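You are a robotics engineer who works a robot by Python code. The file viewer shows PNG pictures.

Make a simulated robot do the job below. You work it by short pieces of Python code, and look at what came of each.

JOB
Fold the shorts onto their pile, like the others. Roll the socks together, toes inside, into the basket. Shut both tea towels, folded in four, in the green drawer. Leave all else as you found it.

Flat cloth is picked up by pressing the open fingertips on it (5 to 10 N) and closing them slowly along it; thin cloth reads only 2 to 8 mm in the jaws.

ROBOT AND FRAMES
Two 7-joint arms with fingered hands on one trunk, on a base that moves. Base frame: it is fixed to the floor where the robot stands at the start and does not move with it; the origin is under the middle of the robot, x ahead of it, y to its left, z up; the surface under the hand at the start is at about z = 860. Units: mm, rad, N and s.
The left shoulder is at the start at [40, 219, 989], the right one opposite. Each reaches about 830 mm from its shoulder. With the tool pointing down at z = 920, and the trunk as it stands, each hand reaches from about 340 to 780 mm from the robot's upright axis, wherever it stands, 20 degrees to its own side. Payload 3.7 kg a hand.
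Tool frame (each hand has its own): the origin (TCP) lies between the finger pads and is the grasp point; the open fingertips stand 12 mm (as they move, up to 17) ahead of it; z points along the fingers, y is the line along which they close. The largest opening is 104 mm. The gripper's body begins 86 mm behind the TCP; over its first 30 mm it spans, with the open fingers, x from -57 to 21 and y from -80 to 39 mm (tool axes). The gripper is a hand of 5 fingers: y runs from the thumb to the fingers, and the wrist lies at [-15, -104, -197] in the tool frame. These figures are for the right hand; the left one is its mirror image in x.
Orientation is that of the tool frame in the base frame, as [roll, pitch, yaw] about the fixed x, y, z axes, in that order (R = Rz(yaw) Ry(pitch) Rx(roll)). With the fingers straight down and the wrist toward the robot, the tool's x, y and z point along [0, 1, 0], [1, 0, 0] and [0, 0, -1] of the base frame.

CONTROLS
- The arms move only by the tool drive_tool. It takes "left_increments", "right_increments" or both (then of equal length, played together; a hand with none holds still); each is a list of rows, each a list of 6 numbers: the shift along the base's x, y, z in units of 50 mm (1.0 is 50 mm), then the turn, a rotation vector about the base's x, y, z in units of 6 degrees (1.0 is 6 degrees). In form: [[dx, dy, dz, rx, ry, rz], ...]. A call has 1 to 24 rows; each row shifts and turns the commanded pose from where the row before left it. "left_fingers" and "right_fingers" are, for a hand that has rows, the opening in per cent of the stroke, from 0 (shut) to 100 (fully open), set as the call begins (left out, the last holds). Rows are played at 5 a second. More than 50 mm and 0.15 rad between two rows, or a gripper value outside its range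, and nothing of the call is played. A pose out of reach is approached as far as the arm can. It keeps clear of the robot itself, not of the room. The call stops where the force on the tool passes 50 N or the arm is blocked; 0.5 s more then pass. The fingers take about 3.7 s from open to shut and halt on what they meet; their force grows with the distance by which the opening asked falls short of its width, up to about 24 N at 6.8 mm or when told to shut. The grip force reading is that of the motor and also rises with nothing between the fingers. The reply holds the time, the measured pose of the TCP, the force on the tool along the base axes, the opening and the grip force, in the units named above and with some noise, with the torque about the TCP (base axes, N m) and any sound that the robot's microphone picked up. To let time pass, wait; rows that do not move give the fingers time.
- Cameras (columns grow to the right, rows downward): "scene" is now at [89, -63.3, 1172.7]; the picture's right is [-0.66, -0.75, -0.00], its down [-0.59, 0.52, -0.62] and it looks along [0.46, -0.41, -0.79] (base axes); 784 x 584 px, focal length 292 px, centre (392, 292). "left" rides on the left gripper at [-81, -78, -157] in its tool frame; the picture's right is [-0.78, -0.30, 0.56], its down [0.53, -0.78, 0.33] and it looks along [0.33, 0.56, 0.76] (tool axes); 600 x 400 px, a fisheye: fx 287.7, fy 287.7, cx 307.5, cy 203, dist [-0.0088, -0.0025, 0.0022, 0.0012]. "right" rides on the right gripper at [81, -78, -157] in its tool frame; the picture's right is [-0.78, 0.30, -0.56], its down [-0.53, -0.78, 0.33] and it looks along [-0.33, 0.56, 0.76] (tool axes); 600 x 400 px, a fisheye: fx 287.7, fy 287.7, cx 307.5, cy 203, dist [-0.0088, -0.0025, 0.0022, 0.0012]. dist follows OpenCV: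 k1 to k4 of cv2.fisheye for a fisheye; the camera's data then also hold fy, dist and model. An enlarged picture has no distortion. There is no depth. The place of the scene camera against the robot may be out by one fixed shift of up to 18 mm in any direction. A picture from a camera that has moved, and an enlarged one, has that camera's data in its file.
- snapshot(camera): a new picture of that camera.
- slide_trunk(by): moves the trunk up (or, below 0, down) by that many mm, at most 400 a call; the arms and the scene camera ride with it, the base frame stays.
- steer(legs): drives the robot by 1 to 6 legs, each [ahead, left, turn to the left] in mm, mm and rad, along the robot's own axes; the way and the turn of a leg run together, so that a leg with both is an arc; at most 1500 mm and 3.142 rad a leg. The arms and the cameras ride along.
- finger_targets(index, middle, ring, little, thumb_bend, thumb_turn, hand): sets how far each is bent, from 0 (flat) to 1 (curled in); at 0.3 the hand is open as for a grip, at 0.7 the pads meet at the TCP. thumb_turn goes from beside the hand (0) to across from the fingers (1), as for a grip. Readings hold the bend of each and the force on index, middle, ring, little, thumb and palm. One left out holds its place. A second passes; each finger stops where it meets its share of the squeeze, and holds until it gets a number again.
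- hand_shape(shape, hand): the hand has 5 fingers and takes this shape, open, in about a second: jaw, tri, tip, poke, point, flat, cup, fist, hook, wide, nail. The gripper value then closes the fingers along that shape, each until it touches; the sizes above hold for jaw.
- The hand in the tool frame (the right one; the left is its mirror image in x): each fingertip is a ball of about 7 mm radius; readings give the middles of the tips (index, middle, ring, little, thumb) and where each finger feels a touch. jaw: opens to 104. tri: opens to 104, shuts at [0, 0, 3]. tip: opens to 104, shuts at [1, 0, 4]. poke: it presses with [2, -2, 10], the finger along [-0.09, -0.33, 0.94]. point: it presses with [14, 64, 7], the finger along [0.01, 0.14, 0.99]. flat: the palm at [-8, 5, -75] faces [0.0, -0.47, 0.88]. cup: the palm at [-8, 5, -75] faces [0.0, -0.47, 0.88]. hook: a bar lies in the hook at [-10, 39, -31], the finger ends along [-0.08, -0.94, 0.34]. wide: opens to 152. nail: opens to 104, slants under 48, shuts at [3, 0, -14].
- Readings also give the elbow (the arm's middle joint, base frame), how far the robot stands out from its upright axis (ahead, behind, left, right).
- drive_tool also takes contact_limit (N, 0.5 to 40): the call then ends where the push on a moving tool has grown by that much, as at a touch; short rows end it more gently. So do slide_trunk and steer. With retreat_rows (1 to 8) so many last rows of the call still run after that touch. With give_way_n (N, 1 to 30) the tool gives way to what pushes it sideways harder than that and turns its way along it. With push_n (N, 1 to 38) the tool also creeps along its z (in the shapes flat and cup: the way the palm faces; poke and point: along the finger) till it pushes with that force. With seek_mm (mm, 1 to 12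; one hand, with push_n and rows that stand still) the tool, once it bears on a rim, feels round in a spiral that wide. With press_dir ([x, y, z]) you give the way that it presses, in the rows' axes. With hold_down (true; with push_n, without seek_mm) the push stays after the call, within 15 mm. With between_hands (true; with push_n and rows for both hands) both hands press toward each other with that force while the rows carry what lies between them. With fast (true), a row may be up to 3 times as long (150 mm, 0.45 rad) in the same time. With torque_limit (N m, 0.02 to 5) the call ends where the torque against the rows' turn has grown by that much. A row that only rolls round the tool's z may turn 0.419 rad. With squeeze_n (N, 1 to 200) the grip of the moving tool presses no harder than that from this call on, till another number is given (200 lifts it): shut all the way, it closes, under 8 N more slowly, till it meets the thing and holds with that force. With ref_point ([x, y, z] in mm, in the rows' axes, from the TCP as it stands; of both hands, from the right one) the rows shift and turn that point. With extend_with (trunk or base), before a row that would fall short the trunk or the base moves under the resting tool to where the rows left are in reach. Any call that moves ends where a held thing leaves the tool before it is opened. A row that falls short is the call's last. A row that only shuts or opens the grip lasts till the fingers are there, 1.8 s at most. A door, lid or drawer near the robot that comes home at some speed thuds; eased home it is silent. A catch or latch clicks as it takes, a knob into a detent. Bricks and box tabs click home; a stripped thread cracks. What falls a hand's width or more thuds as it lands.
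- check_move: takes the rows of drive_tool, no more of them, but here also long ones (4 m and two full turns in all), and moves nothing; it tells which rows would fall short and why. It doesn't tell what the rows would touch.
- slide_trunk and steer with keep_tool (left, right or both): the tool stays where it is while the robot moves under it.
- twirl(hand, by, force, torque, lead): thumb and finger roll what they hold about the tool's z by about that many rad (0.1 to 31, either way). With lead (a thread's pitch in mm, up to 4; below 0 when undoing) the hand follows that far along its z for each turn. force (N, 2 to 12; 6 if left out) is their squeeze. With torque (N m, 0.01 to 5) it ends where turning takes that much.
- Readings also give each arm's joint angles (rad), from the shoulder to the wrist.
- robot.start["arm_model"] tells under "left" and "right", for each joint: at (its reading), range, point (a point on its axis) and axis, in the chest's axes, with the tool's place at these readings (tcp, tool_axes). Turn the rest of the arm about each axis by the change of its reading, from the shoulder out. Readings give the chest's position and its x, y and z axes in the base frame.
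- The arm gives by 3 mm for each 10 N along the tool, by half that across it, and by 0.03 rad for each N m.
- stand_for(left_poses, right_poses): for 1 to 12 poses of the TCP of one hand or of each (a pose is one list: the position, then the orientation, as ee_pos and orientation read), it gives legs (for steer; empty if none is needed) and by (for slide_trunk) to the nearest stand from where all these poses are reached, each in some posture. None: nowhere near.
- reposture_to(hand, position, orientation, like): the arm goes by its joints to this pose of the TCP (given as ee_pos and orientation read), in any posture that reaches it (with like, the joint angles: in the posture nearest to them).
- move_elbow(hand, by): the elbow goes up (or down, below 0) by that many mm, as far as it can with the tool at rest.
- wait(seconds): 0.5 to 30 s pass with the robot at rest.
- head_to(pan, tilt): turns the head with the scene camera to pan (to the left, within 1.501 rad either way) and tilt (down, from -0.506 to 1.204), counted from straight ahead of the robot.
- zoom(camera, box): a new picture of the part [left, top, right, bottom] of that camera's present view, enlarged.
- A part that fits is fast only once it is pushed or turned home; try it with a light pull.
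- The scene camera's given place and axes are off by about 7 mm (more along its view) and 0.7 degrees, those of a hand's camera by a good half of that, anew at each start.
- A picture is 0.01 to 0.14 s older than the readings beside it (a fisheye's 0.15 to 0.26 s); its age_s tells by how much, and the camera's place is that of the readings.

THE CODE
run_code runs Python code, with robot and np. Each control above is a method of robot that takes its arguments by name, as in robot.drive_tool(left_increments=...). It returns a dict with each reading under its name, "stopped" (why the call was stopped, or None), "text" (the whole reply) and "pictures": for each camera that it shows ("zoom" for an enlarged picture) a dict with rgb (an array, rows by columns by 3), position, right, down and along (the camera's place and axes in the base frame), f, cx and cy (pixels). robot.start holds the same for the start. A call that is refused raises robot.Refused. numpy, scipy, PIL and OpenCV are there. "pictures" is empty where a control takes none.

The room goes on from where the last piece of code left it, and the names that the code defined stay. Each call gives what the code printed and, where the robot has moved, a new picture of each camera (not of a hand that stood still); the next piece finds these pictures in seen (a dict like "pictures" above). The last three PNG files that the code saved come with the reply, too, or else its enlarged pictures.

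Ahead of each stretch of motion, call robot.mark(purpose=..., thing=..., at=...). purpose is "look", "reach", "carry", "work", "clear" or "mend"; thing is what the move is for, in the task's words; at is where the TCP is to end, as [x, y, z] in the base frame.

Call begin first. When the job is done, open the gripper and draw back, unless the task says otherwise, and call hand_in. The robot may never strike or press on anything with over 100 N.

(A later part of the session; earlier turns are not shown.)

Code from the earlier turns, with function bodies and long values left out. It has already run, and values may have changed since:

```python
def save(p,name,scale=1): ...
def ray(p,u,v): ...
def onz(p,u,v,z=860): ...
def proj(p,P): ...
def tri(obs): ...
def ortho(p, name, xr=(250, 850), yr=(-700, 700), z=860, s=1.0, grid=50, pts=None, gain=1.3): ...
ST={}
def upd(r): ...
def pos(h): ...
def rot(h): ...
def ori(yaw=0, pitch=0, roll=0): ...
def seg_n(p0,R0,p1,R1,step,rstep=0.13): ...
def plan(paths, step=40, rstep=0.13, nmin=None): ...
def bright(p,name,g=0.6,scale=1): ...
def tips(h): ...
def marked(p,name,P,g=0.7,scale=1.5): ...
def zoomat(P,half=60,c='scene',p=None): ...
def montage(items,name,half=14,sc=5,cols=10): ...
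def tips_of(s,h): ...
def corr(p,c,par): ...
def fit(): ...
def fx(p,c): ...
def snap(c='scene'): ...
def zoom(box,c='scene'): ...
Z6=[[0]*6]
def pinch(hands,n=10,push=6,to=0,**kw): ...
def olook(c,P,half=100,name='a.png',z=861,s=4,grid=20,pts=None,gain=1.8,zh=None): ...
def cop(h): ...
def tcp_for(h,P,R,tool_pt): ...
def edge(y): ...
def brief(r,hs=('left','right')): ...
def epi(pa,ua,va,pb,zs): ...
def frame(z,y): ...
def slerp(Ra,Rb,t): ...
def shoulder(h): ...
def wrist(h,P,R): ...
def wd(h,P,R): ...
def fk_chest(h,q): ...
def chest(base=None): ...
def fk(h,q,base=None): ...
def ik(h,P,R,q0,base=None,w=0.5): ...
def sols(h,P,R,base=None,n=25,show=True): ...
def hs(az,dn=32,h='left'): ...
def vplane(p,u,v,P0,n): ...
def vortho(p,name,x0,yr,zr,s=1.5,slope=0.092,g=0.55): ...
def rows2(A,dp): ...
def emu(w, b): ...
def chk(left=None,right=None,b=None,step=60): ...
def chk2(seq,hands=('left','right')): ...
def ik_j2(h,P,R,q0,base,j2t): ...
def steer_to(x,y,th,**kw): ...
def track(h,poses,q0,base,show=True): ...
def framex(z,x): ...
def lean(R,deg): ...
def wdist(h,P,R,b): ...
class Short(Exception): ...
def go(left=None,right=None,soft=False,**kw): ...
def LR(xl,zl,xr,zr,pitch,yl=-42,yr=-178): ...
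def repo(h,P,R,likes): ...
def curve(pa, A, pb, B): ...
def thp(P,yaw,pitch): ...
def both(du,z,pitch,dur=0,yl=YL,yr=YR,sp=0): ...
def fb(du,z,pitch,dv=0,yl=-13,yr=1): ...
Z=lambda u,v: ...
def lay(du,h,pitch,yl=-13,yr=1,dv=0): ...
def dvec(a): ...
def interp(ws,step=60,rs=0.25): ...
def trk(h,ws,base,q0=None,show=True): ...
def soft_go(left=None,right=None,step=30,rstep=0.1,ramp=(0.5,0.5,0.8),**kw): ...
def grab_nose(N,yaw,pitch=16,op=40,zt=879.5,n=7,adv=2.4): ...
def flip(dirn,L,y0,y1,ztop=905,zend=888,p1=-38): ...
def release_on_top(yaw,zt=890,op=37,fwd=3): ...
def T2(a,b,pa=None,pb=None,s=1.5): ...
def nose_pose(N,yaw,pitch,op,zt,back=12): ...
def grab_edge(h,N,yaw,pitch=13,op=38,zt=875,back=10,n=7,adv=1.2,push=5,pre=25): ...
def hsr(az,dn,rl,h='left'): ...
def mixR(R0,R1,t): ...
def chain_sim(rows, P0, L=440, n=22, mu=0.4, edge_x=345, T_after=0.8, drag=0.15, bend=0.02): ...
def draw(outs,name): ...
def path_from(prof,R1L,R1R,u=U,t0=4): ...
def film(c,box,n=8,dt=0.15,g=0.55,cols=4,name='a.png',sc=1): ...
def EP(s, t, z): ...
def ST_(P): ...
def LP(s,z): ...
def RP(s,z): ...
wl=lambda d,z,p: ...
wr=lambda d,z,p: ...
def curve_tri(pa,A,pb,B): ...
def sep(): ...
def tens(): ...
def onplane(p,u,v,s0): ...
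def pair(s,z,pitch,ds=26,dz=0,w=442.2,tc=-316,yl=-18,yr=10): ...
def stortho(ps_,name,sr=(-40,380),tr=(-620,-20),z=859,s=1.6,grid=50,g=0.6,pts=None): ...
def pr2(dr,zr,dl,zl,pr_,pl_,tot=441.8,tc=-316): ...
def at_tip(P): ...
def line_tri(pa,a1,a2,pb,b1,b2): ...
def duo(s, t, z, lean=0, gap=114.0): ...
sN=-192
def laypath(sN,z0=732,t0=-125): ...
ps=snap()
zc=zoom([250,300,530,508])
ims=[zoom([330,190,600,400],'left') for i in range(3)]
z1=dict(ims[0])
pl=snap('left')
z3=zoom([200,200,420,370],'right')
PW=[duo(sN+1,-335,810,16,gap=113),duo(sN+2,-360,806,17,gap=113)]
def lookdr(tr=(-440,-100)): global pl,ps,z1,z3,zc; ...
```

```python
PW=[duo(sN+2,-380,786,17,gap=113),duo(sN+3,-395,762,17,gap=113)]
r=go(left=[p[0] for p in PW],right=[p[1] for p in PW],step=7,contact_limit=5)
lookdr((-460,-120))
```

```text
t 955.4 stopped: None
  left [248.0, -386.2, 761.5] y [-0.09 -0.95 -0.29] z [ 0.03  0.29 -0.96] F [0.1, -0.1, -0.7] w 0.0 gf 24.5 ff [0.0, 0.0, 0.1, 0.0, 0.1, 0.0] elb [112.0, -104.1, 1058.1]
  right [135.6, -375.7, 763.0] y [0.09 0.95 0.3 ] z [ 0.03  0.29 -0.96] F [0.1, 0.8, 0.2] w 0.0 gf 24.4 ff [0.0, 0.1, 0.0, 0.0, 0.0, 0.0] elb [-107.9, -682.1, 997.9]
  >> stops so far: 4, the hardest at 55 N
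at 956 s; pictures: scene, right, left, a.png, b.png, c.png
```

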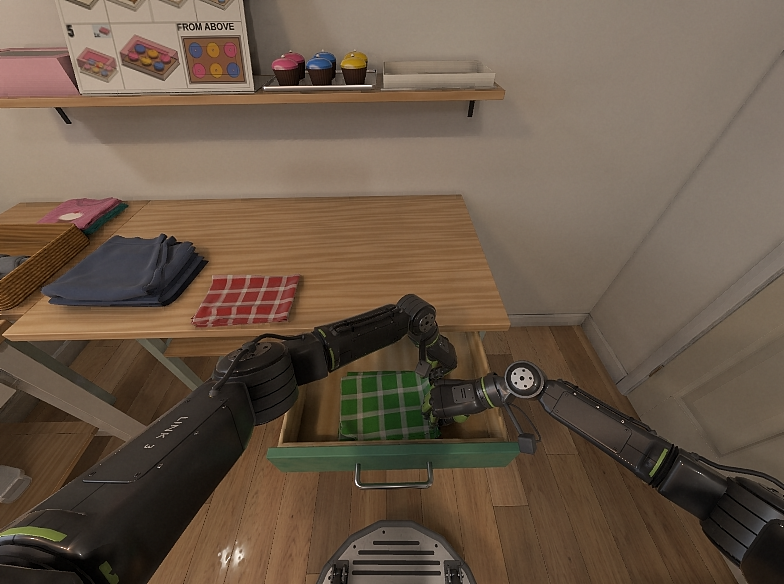

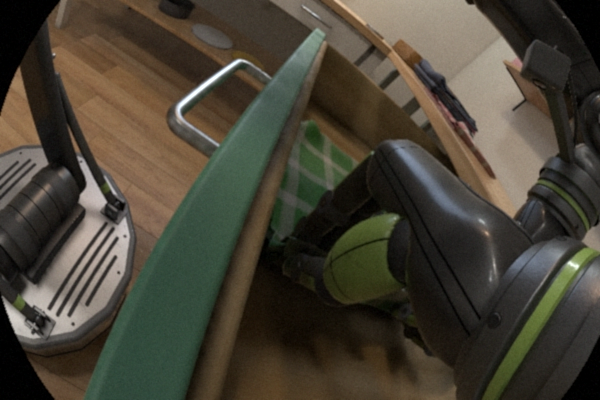

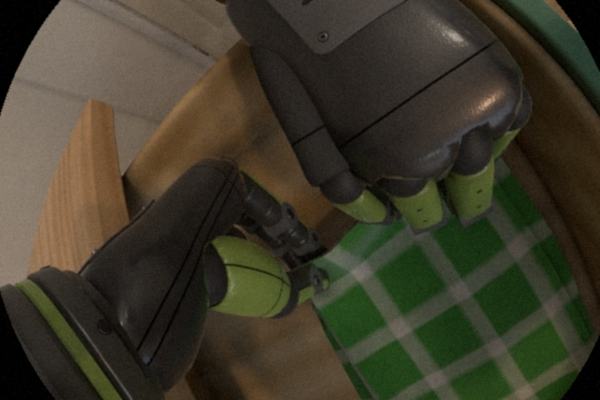

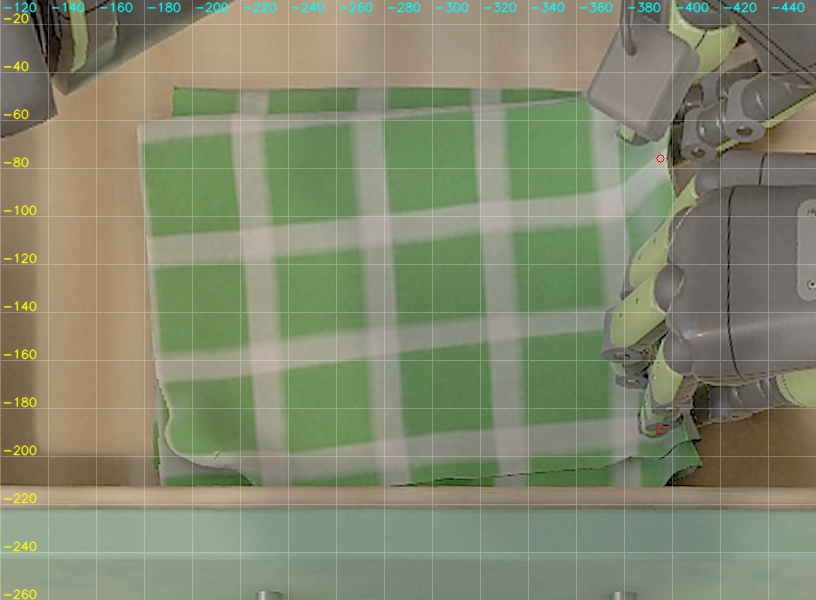

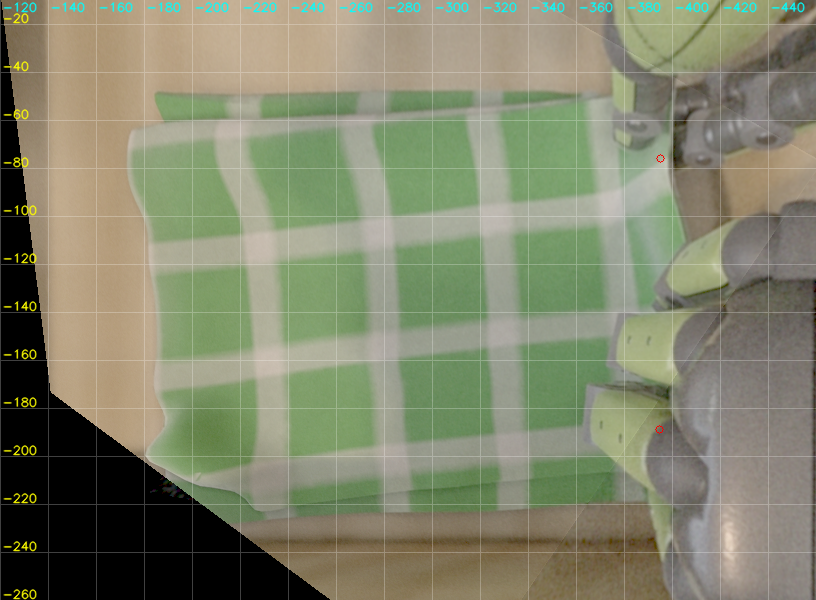

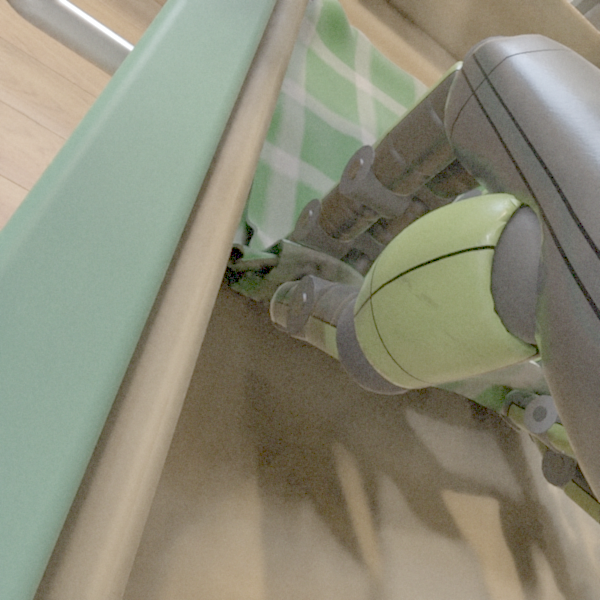

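```python
robot.mark(purpose='clear',thing='green tea towel',at=EP(sN+3,-415,900).round().tolist())
r=upd(robot.drive_tool(left_increments=Z6*7,right_increments=Z6*7,left_fingers=36,right_fingers=36)); brief(r)
zc=zoom([390,350,500,432]); bright(zc,'a.png',0.45)
z1=zoom([230,160,430,360],'left'); bright(z1,'b.png',0.4)
z3=zoom([220,160,420,360],'right'); bright(z3,'c.png',0.4)
```

```text
t 957.8 stopped: None
  left [248.0, -386.0, 761.7] y [-0.09 -0.95 -0.29] z [ 0.03  0.29 -0.96] F [0.2, 0.0, -0.7] w 37.2 gf 0.2 ff [0.0, 0.0, 0.0, 0.1, 0.0, 0.0] elb [113.0, -104.1, 1057.9]
  right [135.3, -375.4, 762.9] y [0.09 0.95 0.3 ] z [ 0.03  0.29 -0.96] F [0.0, 0.5, 0.3] w 39.2 gf 0.1 ff [0.1, 0.0, 0.0, 0.0, 0.0, 0.0] elb [-107.9, -682.1, 997.9]
  >> left_mean force: [0.12, -0.03, -0.79]
  >> right_mean force: [0.02, 0.64, 0.22]
  >> stops so far: 4, the hardest at 55 N
at 958 s; pictures: scene, right, left, a.png, b.png, c.png
```

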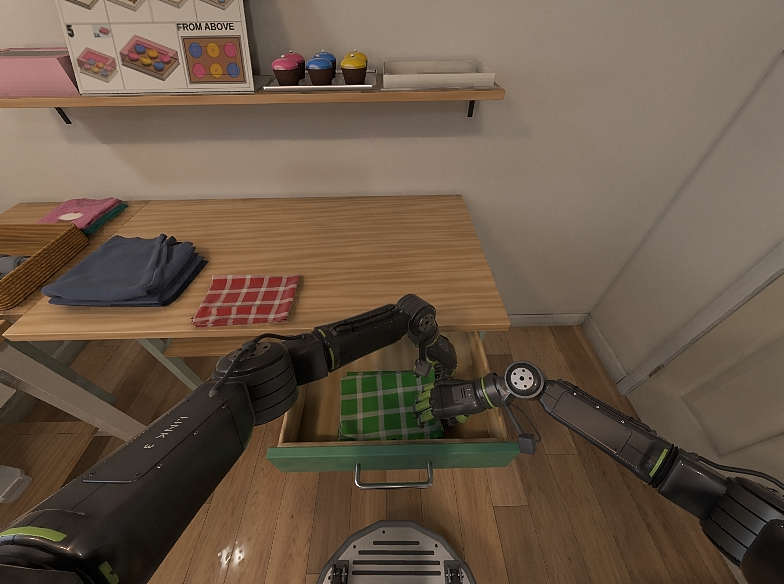

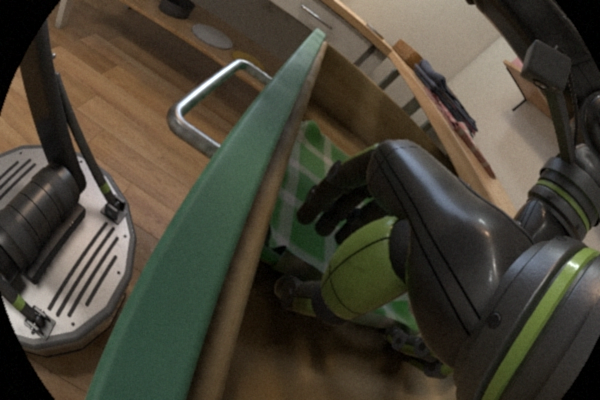

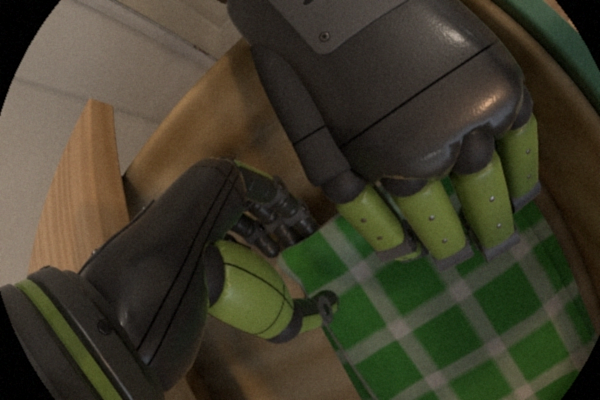

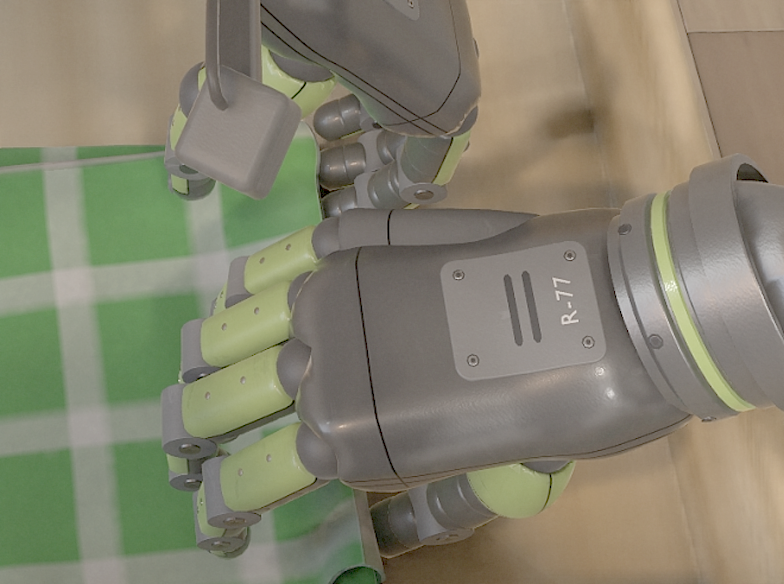

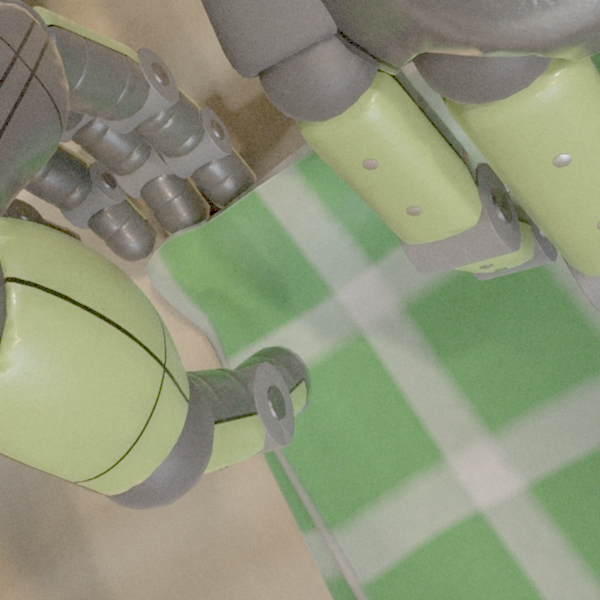

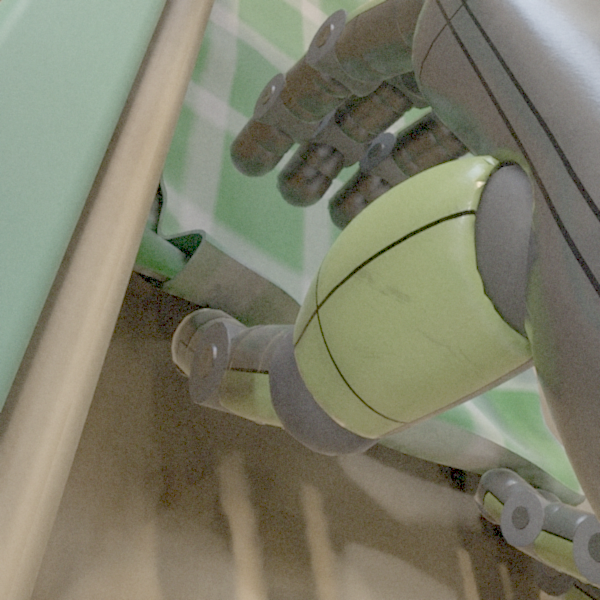

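```python
PW=[duo(sN+3,-405,770,16,gap=113),duo(sN+3,-410,800,13,gap=113),duo(sN+3,-395,860,9,gap=114),duo(sN+10,-360,925,7,gap=115)]
go(left=[p[0] for p in PW],right=[p[1] for p in PW],step=16,quiet=True)
ps=snap(); zc=zoom([300,330,500,479]); bright(zc,'a.png',0.45)
pr=snap('right')
stortho([ps,zc],'b.png',sr=(-260,-10),tr=(-460,-120),z=738,s=2.4,grid=20,g=0.45)
zr=zoom([180,255,320,359]); stortho([ps,zr],'c.png',sr=(-10,220),tr=(-100,210),z=866,s=2.6,grid=20,g=0.6)
```

```text
at 961 s; pictures: scene, right, left, a.png, b.png, c.png
```

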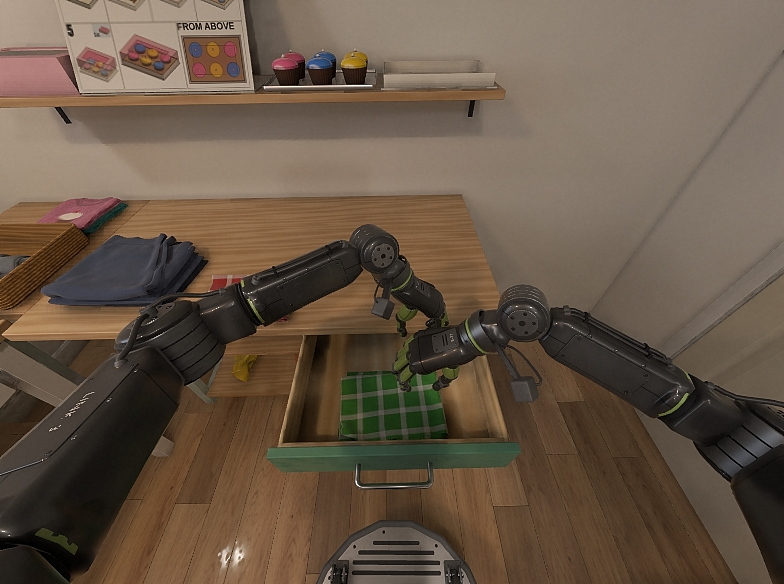

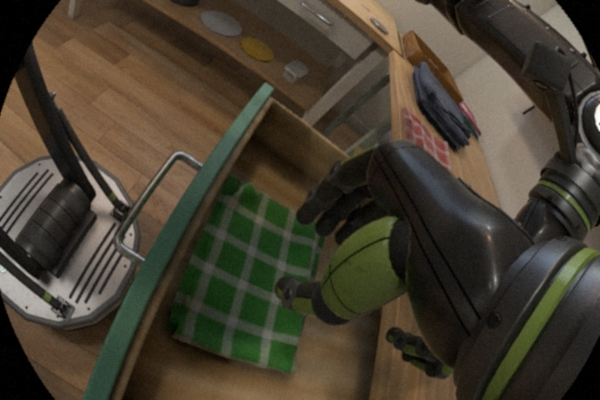

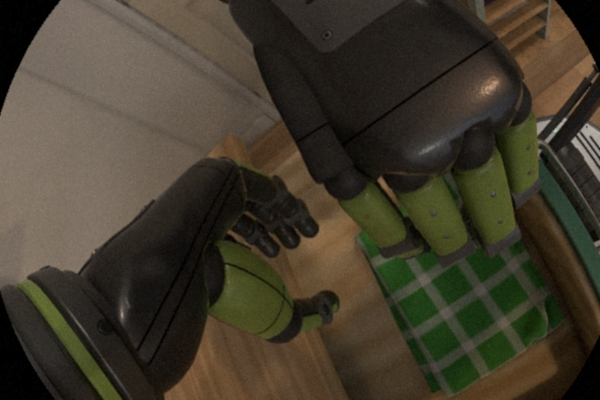

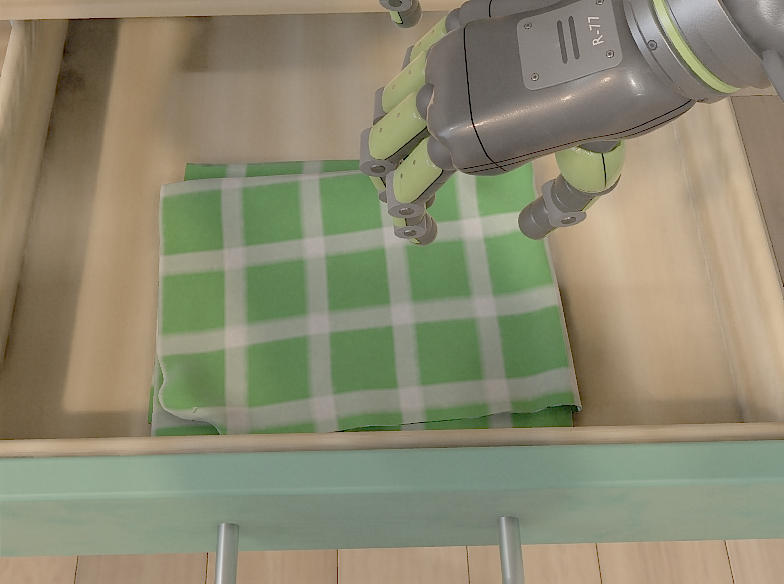

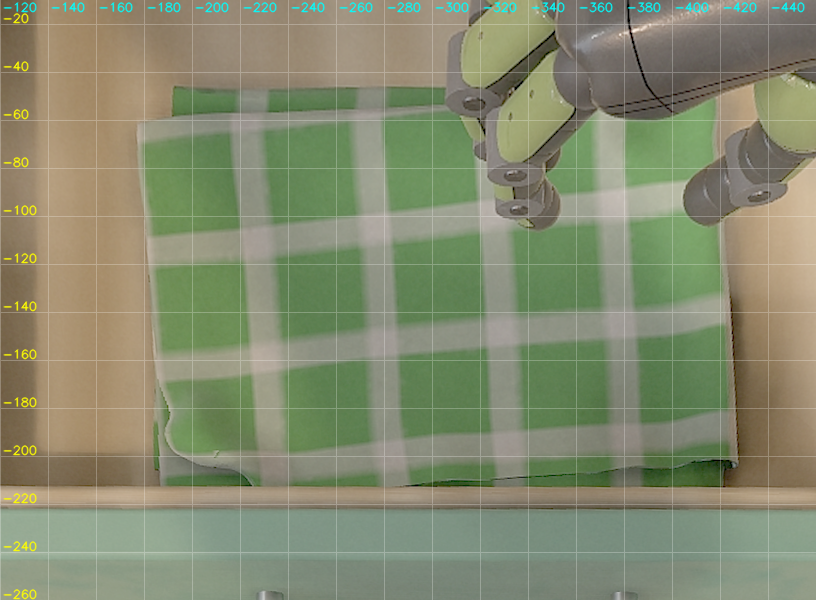

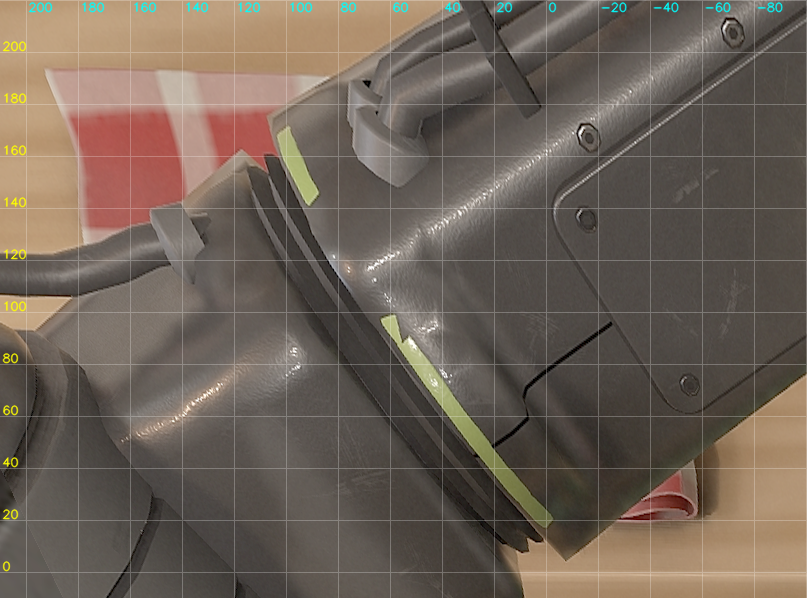

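```python
robot.mark(purpose='reach',thing='red tea towel, fold edge',at=EP(46,-32,880).round().tolist())
B=EP(-425,-50,0); r=steer_to(B[0],B[1],-0.112); print(ST_(pos('left')),ST_(pos('right')))
ps=snap(); pr=snap('right'); pl=snap('left')
zr=zoomat(EP(100,50,865),85,'scene',ps); stortho([ps,zr],'a.png',sr=(-10,220),tr=(-110,210),z=866,s=2.6,grid=20,g=0.6)
z3=zoomat(EP(70,-40,865),85,'right',pr); bright(z3,'b.png',0.5)
z1=zoomat(EP(120,-40,865),110,'left',pl); bright(z1,'c.png',0.5)
```

```text
base [-62.5, -10.2, -0.116] None
[  64.9 -106.1  924.8] [ -50.1 -105.8  924.9]
at 963 s; pictures: scene, right, left, a.png, b.png, c.png
```

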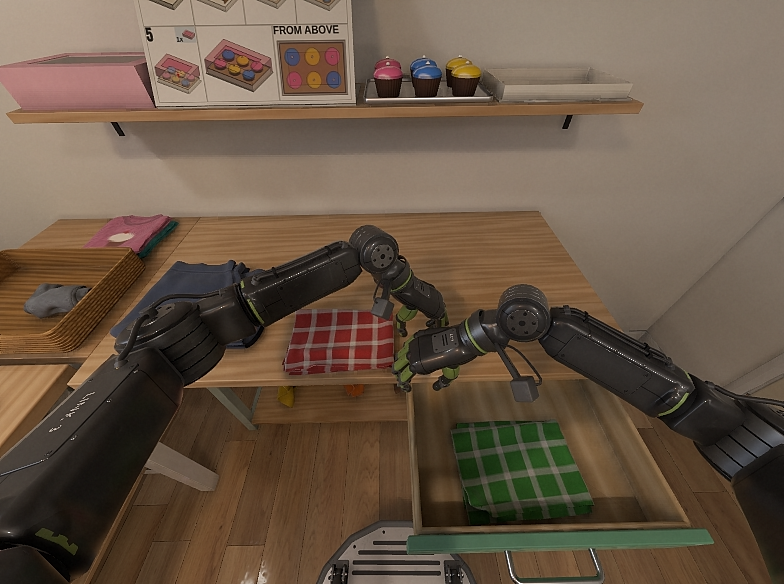

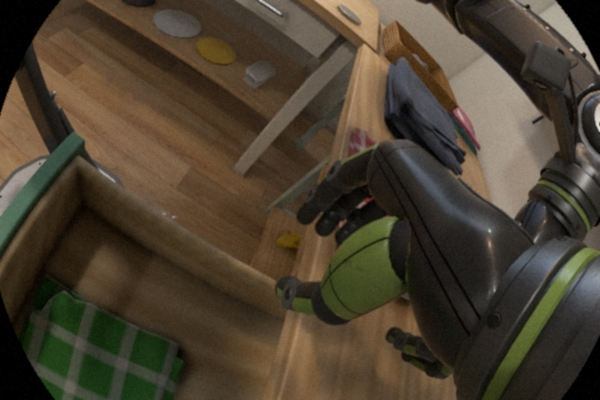

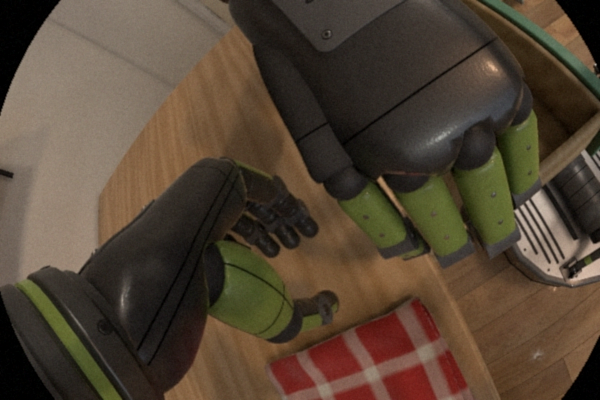

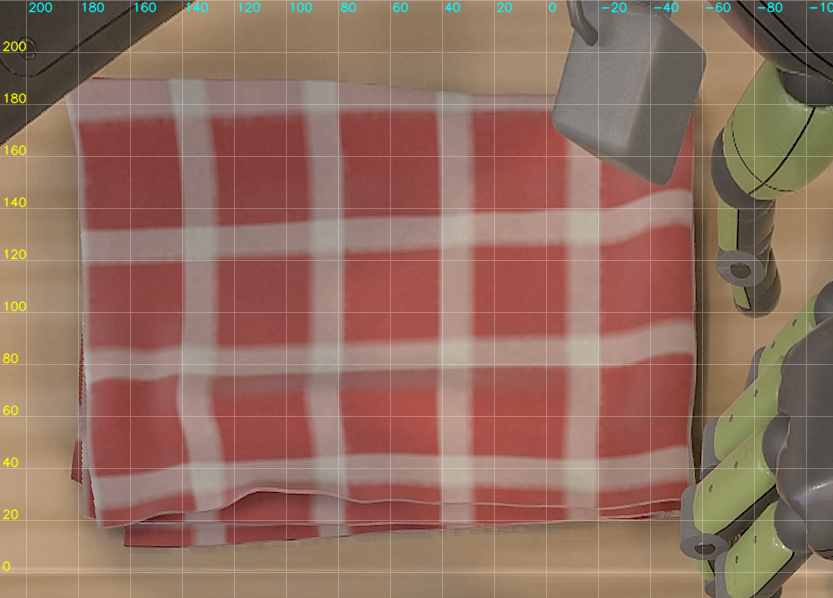

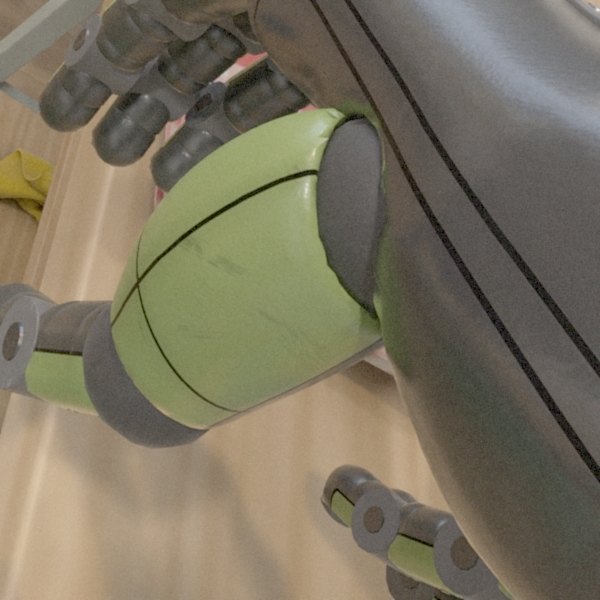

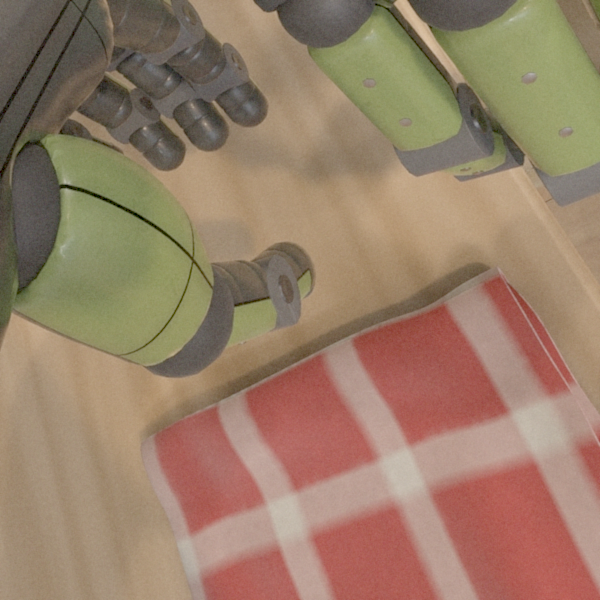

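```python
PW=[duo(5,-75,925,8),duo(40,-43,905,10),duo(44,-39,880,10)]
go(left=[p[0] for p in PW],right=[p[1] for p in PW],lf=42,rf=42,step=17,quiet=True)
r=upd(robot.drive_tool(left_increments=Z6*5,right_increments=Z6*5,push_n=5,press_dir=[0,0,-1])); brief(r)
print([ST_(x) for x in tips('left')]); print([ST_(x) for x in tips('right')])
z3=zoom([190,150,410,370],'right'); bright(z3,'a.png',0.5)
z1=zoom([220,160,440,380],'left'); bright(z1,'b.png',0.5)
zc=zoomat(EP(70,-30,870),55); bright(zc,'c.png',0.55)
```

```text
t 967.8 stopped: None
  left [514.1, -54.4, 873.7] y [-0.09 -0.98 -0.17] z [ 0.02  0.17 -0.99] F [-0.6, 0.0, 4.4] w 43.6 gf 0.3 ff [5.0, 0.0, 0.1, 0.0, 0.0, 0.0] elb [300.0, 190.9, 1113.0]
  right [400.8, -43.9, 875.7] y [0.09 0.98 0.17] z [ 0.02  0.17 -0.99] F [-0.3, -0.2, 6.0] w 44.2 gf 0.2 ff [0.1, 0.0, 0.0, 0.0, 5.4, 0.0] elb [173.0, -364.9, 1033.0]
  >> left_mean force: [-0.08, 0.01, 1.36]
  >> left_touch: [[-9.6, 28.8, 11.7], -, -, -, -]
  >> right_mean force: [0.03, 0.15, 2.63]
  >> right_touch: [-, -, -, -, [4.1, -32.9, 11.5]]
  >> stops so far: 4, the hardest at 55 N
[array([151.9, -67.4, 865.1]), array([169.7, -68.3, 864.8]), array([185.3, -68.7, 868.7]), array([201.3, -71.9, 880.3]), array([158.2,  -9.5, 876.1])]
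[array([ 37.8, -11.1, 876.4]), array([ 54.8, -10.8, 877.5]), array([ 72.7, -10.4, 880.9]), array([ 86.9, -10.7, 894. ]), array([ 44.6, -67.8, 867.7])]
at 968 s; pictures: scene, right, left, a.png, b.png, c.png
```

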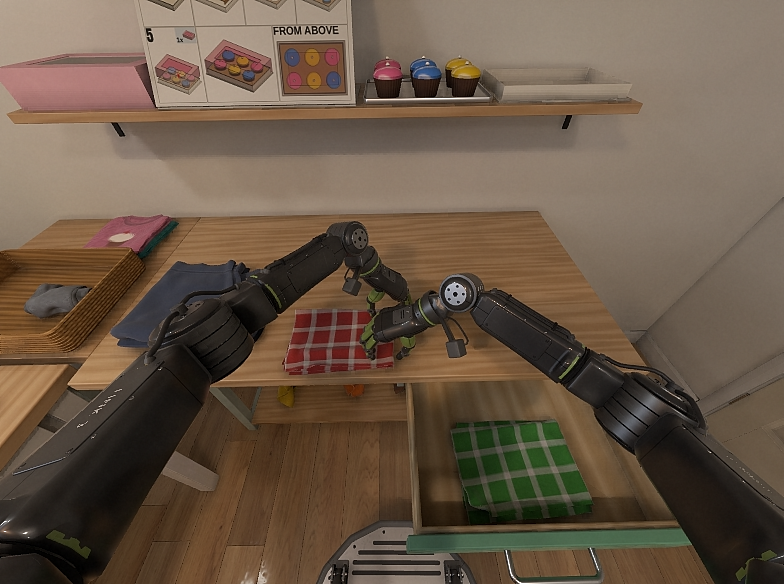

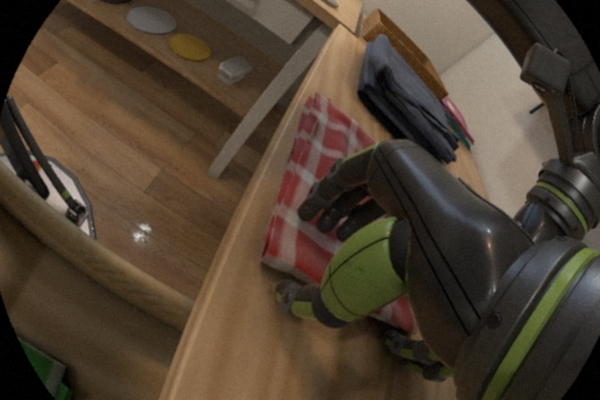

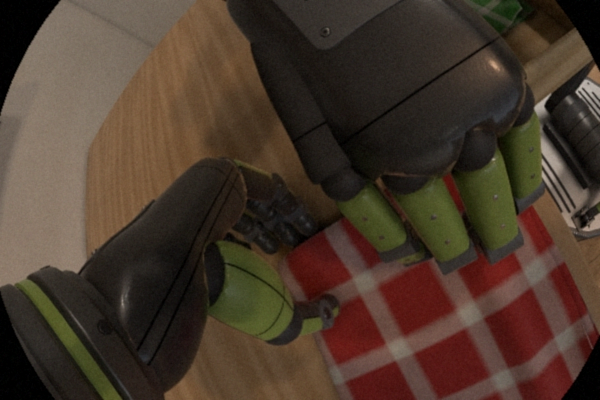

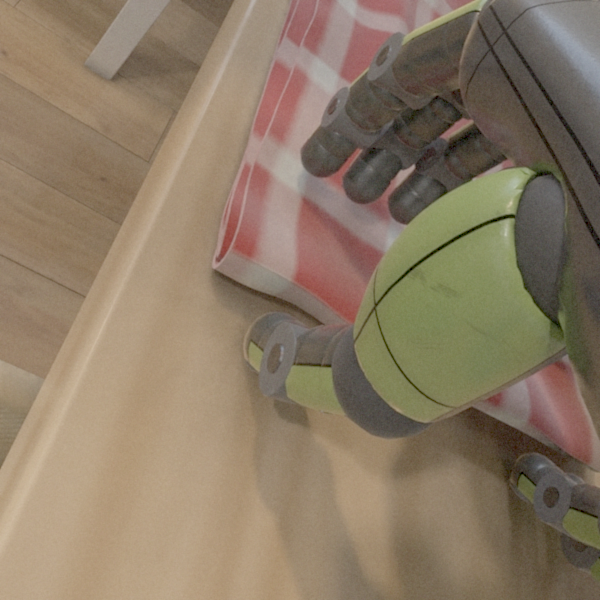

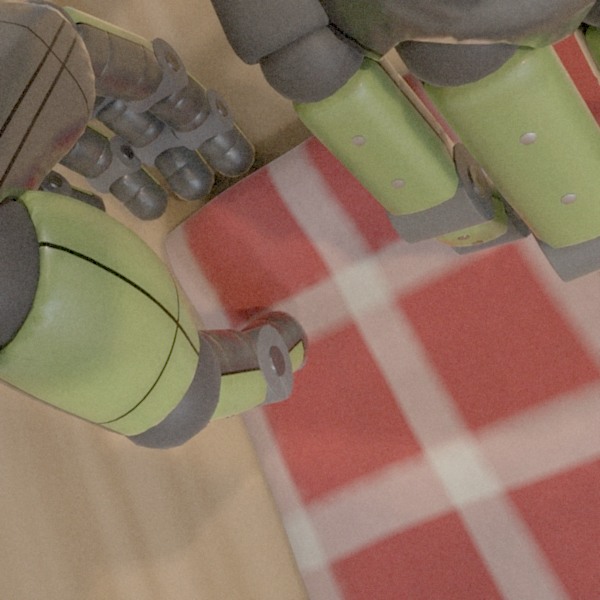

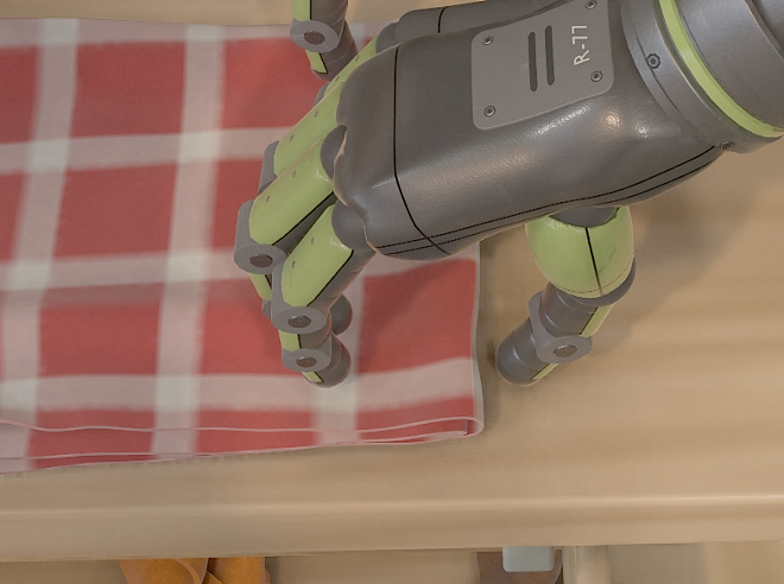

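```python
robot.mark(purpose='work',thing='pinch the red tea towel at its fold',at=pos('right').round().tolist())
r=pinch(['left','right'],n=12,push=5,press_dir=[0,0,-1]); print(ST['left_fingertips'],ST['right_fingertips'])
z3=zoom([190,150,410,370],'right'); bright(z3,'a.png',0.5)
z1=zoom([220,160,440,380],'left'); bright(z1,'b.png',0.5)
zc=zoomat(EP(60,-20,870),45); bright(zc,'c.png',0.55)
```

```text
t 972.5 stopped: None
  left [512.8, -53.2, 870.8] y [-0.09 -0.98 -0.17] z [ 0.01  0.17 -0.98] F [-3.0, 1.0, 5.3] w 0.0 gf 23.6 ff [5.5, 0.1, 0.0, 0.0, 0.0, 0.0] elb [300.1, 191.1, 1111.9]
  right [401.6, -42.9, 875.3] y [0.09 0.98 0.18] z [ 0.03  0.18 -0.98] F [2.1, 0.4, 5.0] w 0.0 gf 23.6 ff [0.0, 0.0, 0.0, 0.0, 0.1, 0.1] elb [173.0, -364.9, 1032.1]
  >> left_mean force: [-2.21, 0.59, 5.16]
  >> left_touch: [[-8.7, 7.5, 11.5], -, -, -, -]
  >> right_mean force: [2.21, 0.48, 4.96]
  >> stops so far: 4, the hardest at 55 N
[[-4.7, 6.2, 4.5], [9.9, 1.3, 5.5], [27.4, -0.1, -0.6], [41.7, 2.1, -13.1], [-3.4, -9.3, 2.6]] [[6.4, 4.2, 4.3], [-9.9, 6.4, 3.8], [-27.8, 1.3, -0.1], [-41.3, 0.9, -12.0], [-2.5, -8.5, 3.8]]
at 973 s; pictures: scene, right, left, a.png, b.png, c.png
```

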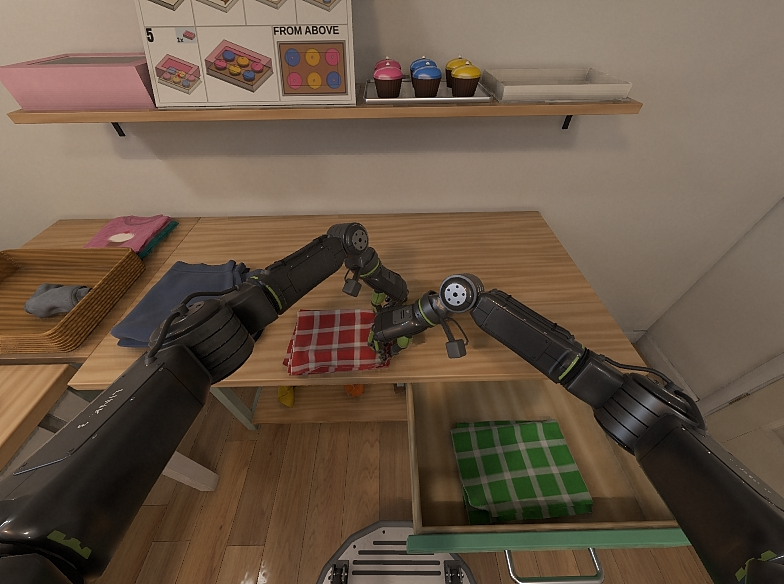

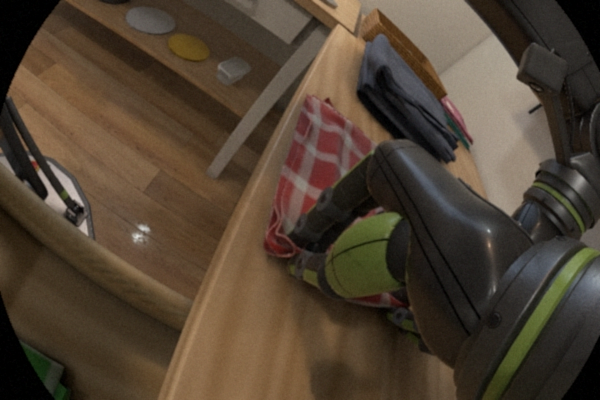

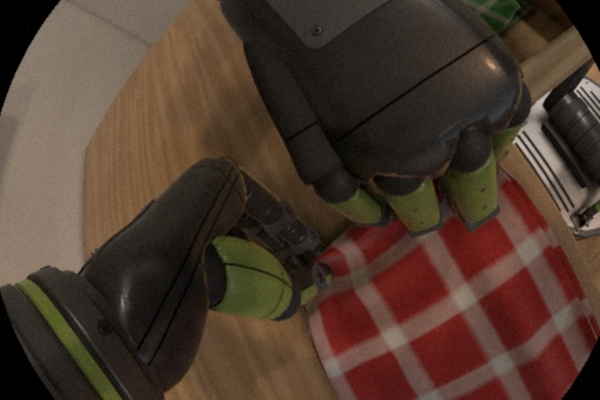

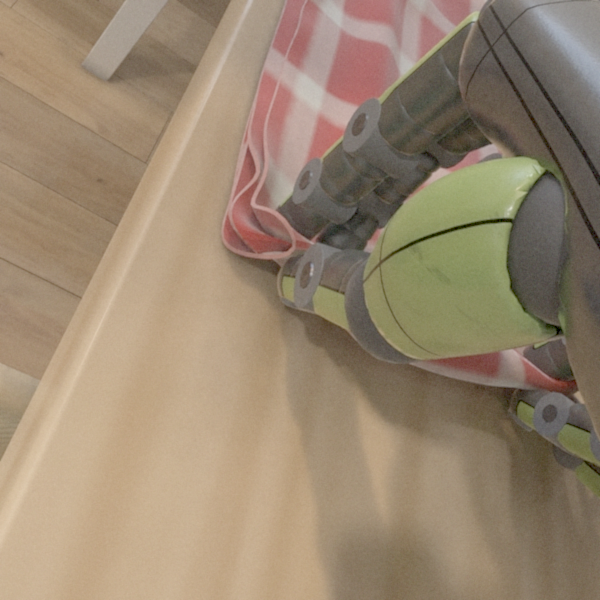

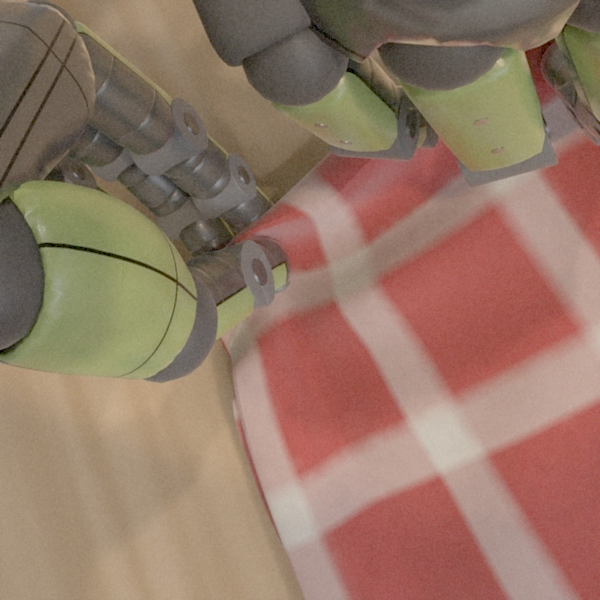

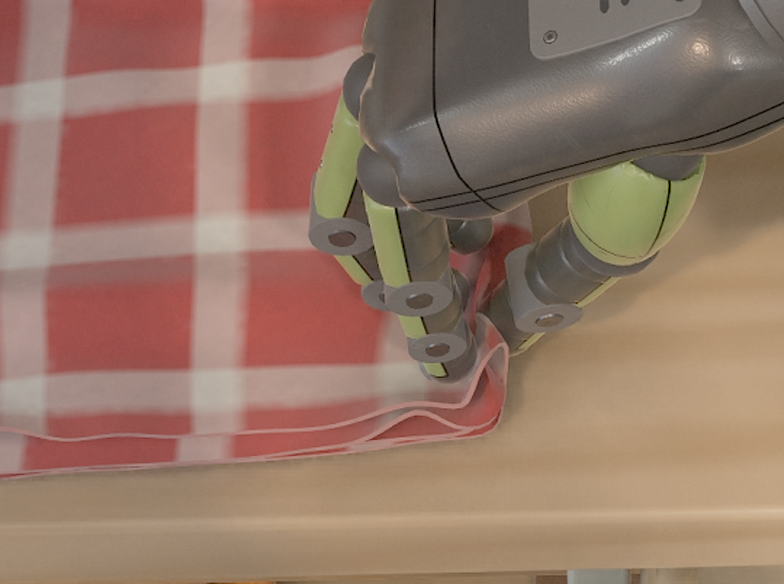

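```python
robot.mark(purpose='carry',thing='red tea towel',at=EP(44,60,1110).round().tolist())
PW=[duo(44.5,-37,886,8,gap=113),duo(44.5,-18,920,4,gap=113)]
go(left=[p[0] for p in PW],right=[p[1] for p in PW],step=10)
z3=zoom([190,150,410,370],'right'); bright(z3,'a.png',0.5)
z1=zoom([220,160,440,380],'left'); bright(z1,'b.png',0.5)
zc=zoomat(EP(40,-5,895),45); bright(zc,'c.png',0.55)
```

```text
t 974.3 stopped: None
  left [516.8, -32.4, 918.0] y [-0.09 -0.99 -0.07] z [ 0.01  0.07 -1.  ] F [-1.4, 0.1, -1.0] w 0.0 gf 23.9 ff [0.0, 0.0, 0.0, 0.1, 0.0, 0.1] elb [301.0, 231.9, 1119.0]
  right [401.8, -22.2, 917.7] y [0.09 0.99 0.07] z [ 0.    0.07 -1.  ] F [1.5, 0.4, 0.6] w 0.0 gf 24.0 ff [0.0, 0.1, 0.0, 0.1, 0.0, 0.0] elb [201.0, -348.1, 1060.0]
  >> stops so far: 4, the hardest at 55 N
at 974 s; pictures: scene, right, left, a.png, b.png, c.png
```

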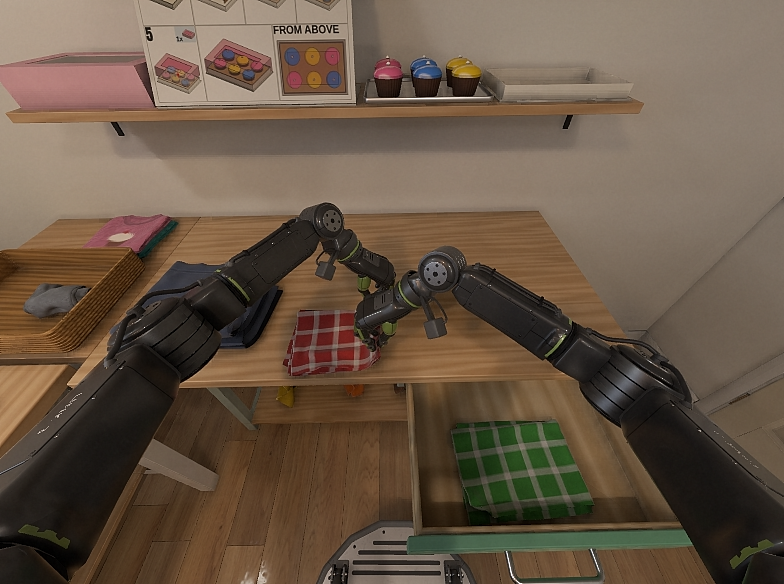

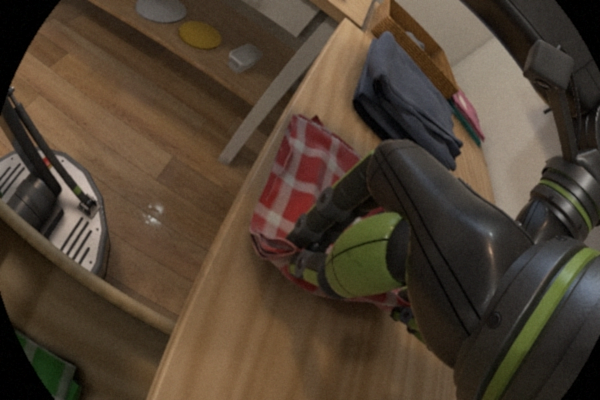

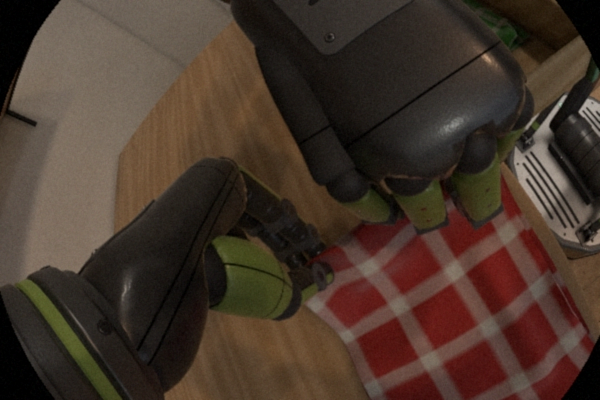

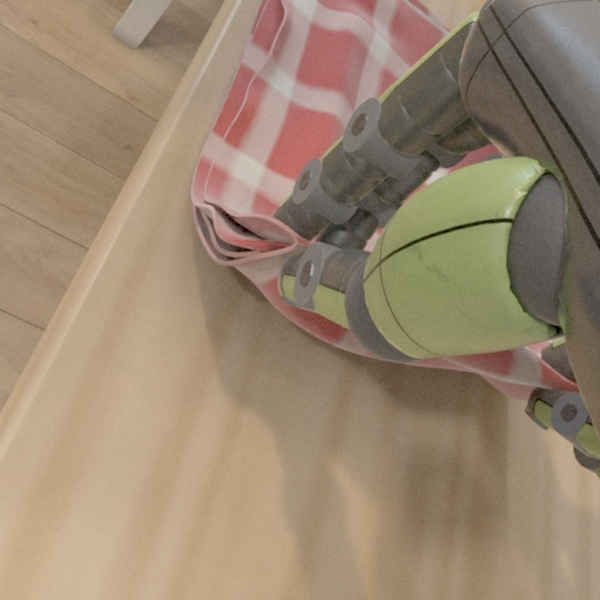

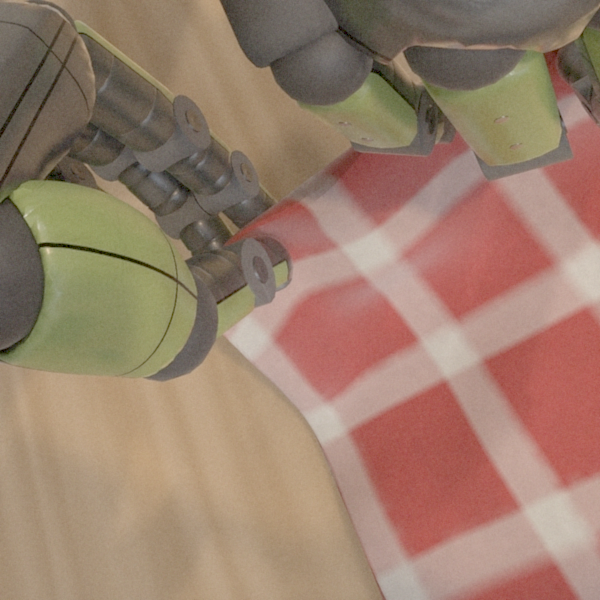

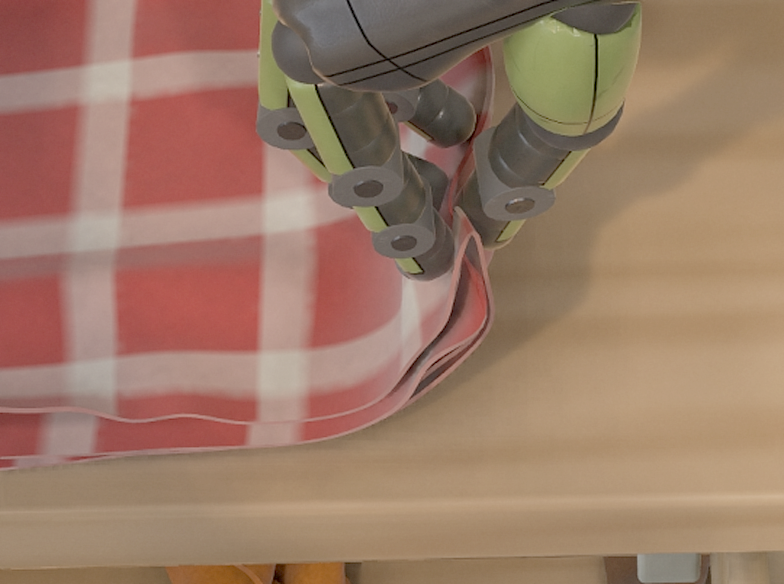

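```python
PW=[duo(45,25,992,0,gap=112)]
go(left=[p[0] for p in PW],right=[p[1] for p in PW],step=12)
z3=zoom([190,150,410,370],'right'); bright(z3,'a.png',0.5)
z1=zoom([220,160,440,380],'left'); bright(z1,'b.png',0.5)
zc=zoomat(EP(35,35,945),50); bright(zc,'c.png',0.55)
```

```text
t 977.0 stopped: None
  left [517.0, 10.8, 991.9] y [-0.09 -1.   -0.  ] z [-0.  0. -1.] F [-0.1, 0.2, -0.5] w 0.0 gf 23.7 ff [0.0, 0.1, 0.1, 0.1, 0.0, 0.0] elb [300.0, 278.0, 1143.9]
  right [407.0, 22.0, 991.5] y [0.09 1.   0.  ] z [-0.  0. -1.] F [0.0, 0.4, 0.3] w 0.0 gf 24.3 ff [0.1, 0.0, 0.0, 0.0, 0.0, 0.0] elb [238.0, -305.7, 1103.9]
  >> stops so far: 4, the hardest at 55 N
at 977 s; pictures: scene, right, left, a.png, b.png, c.png
```

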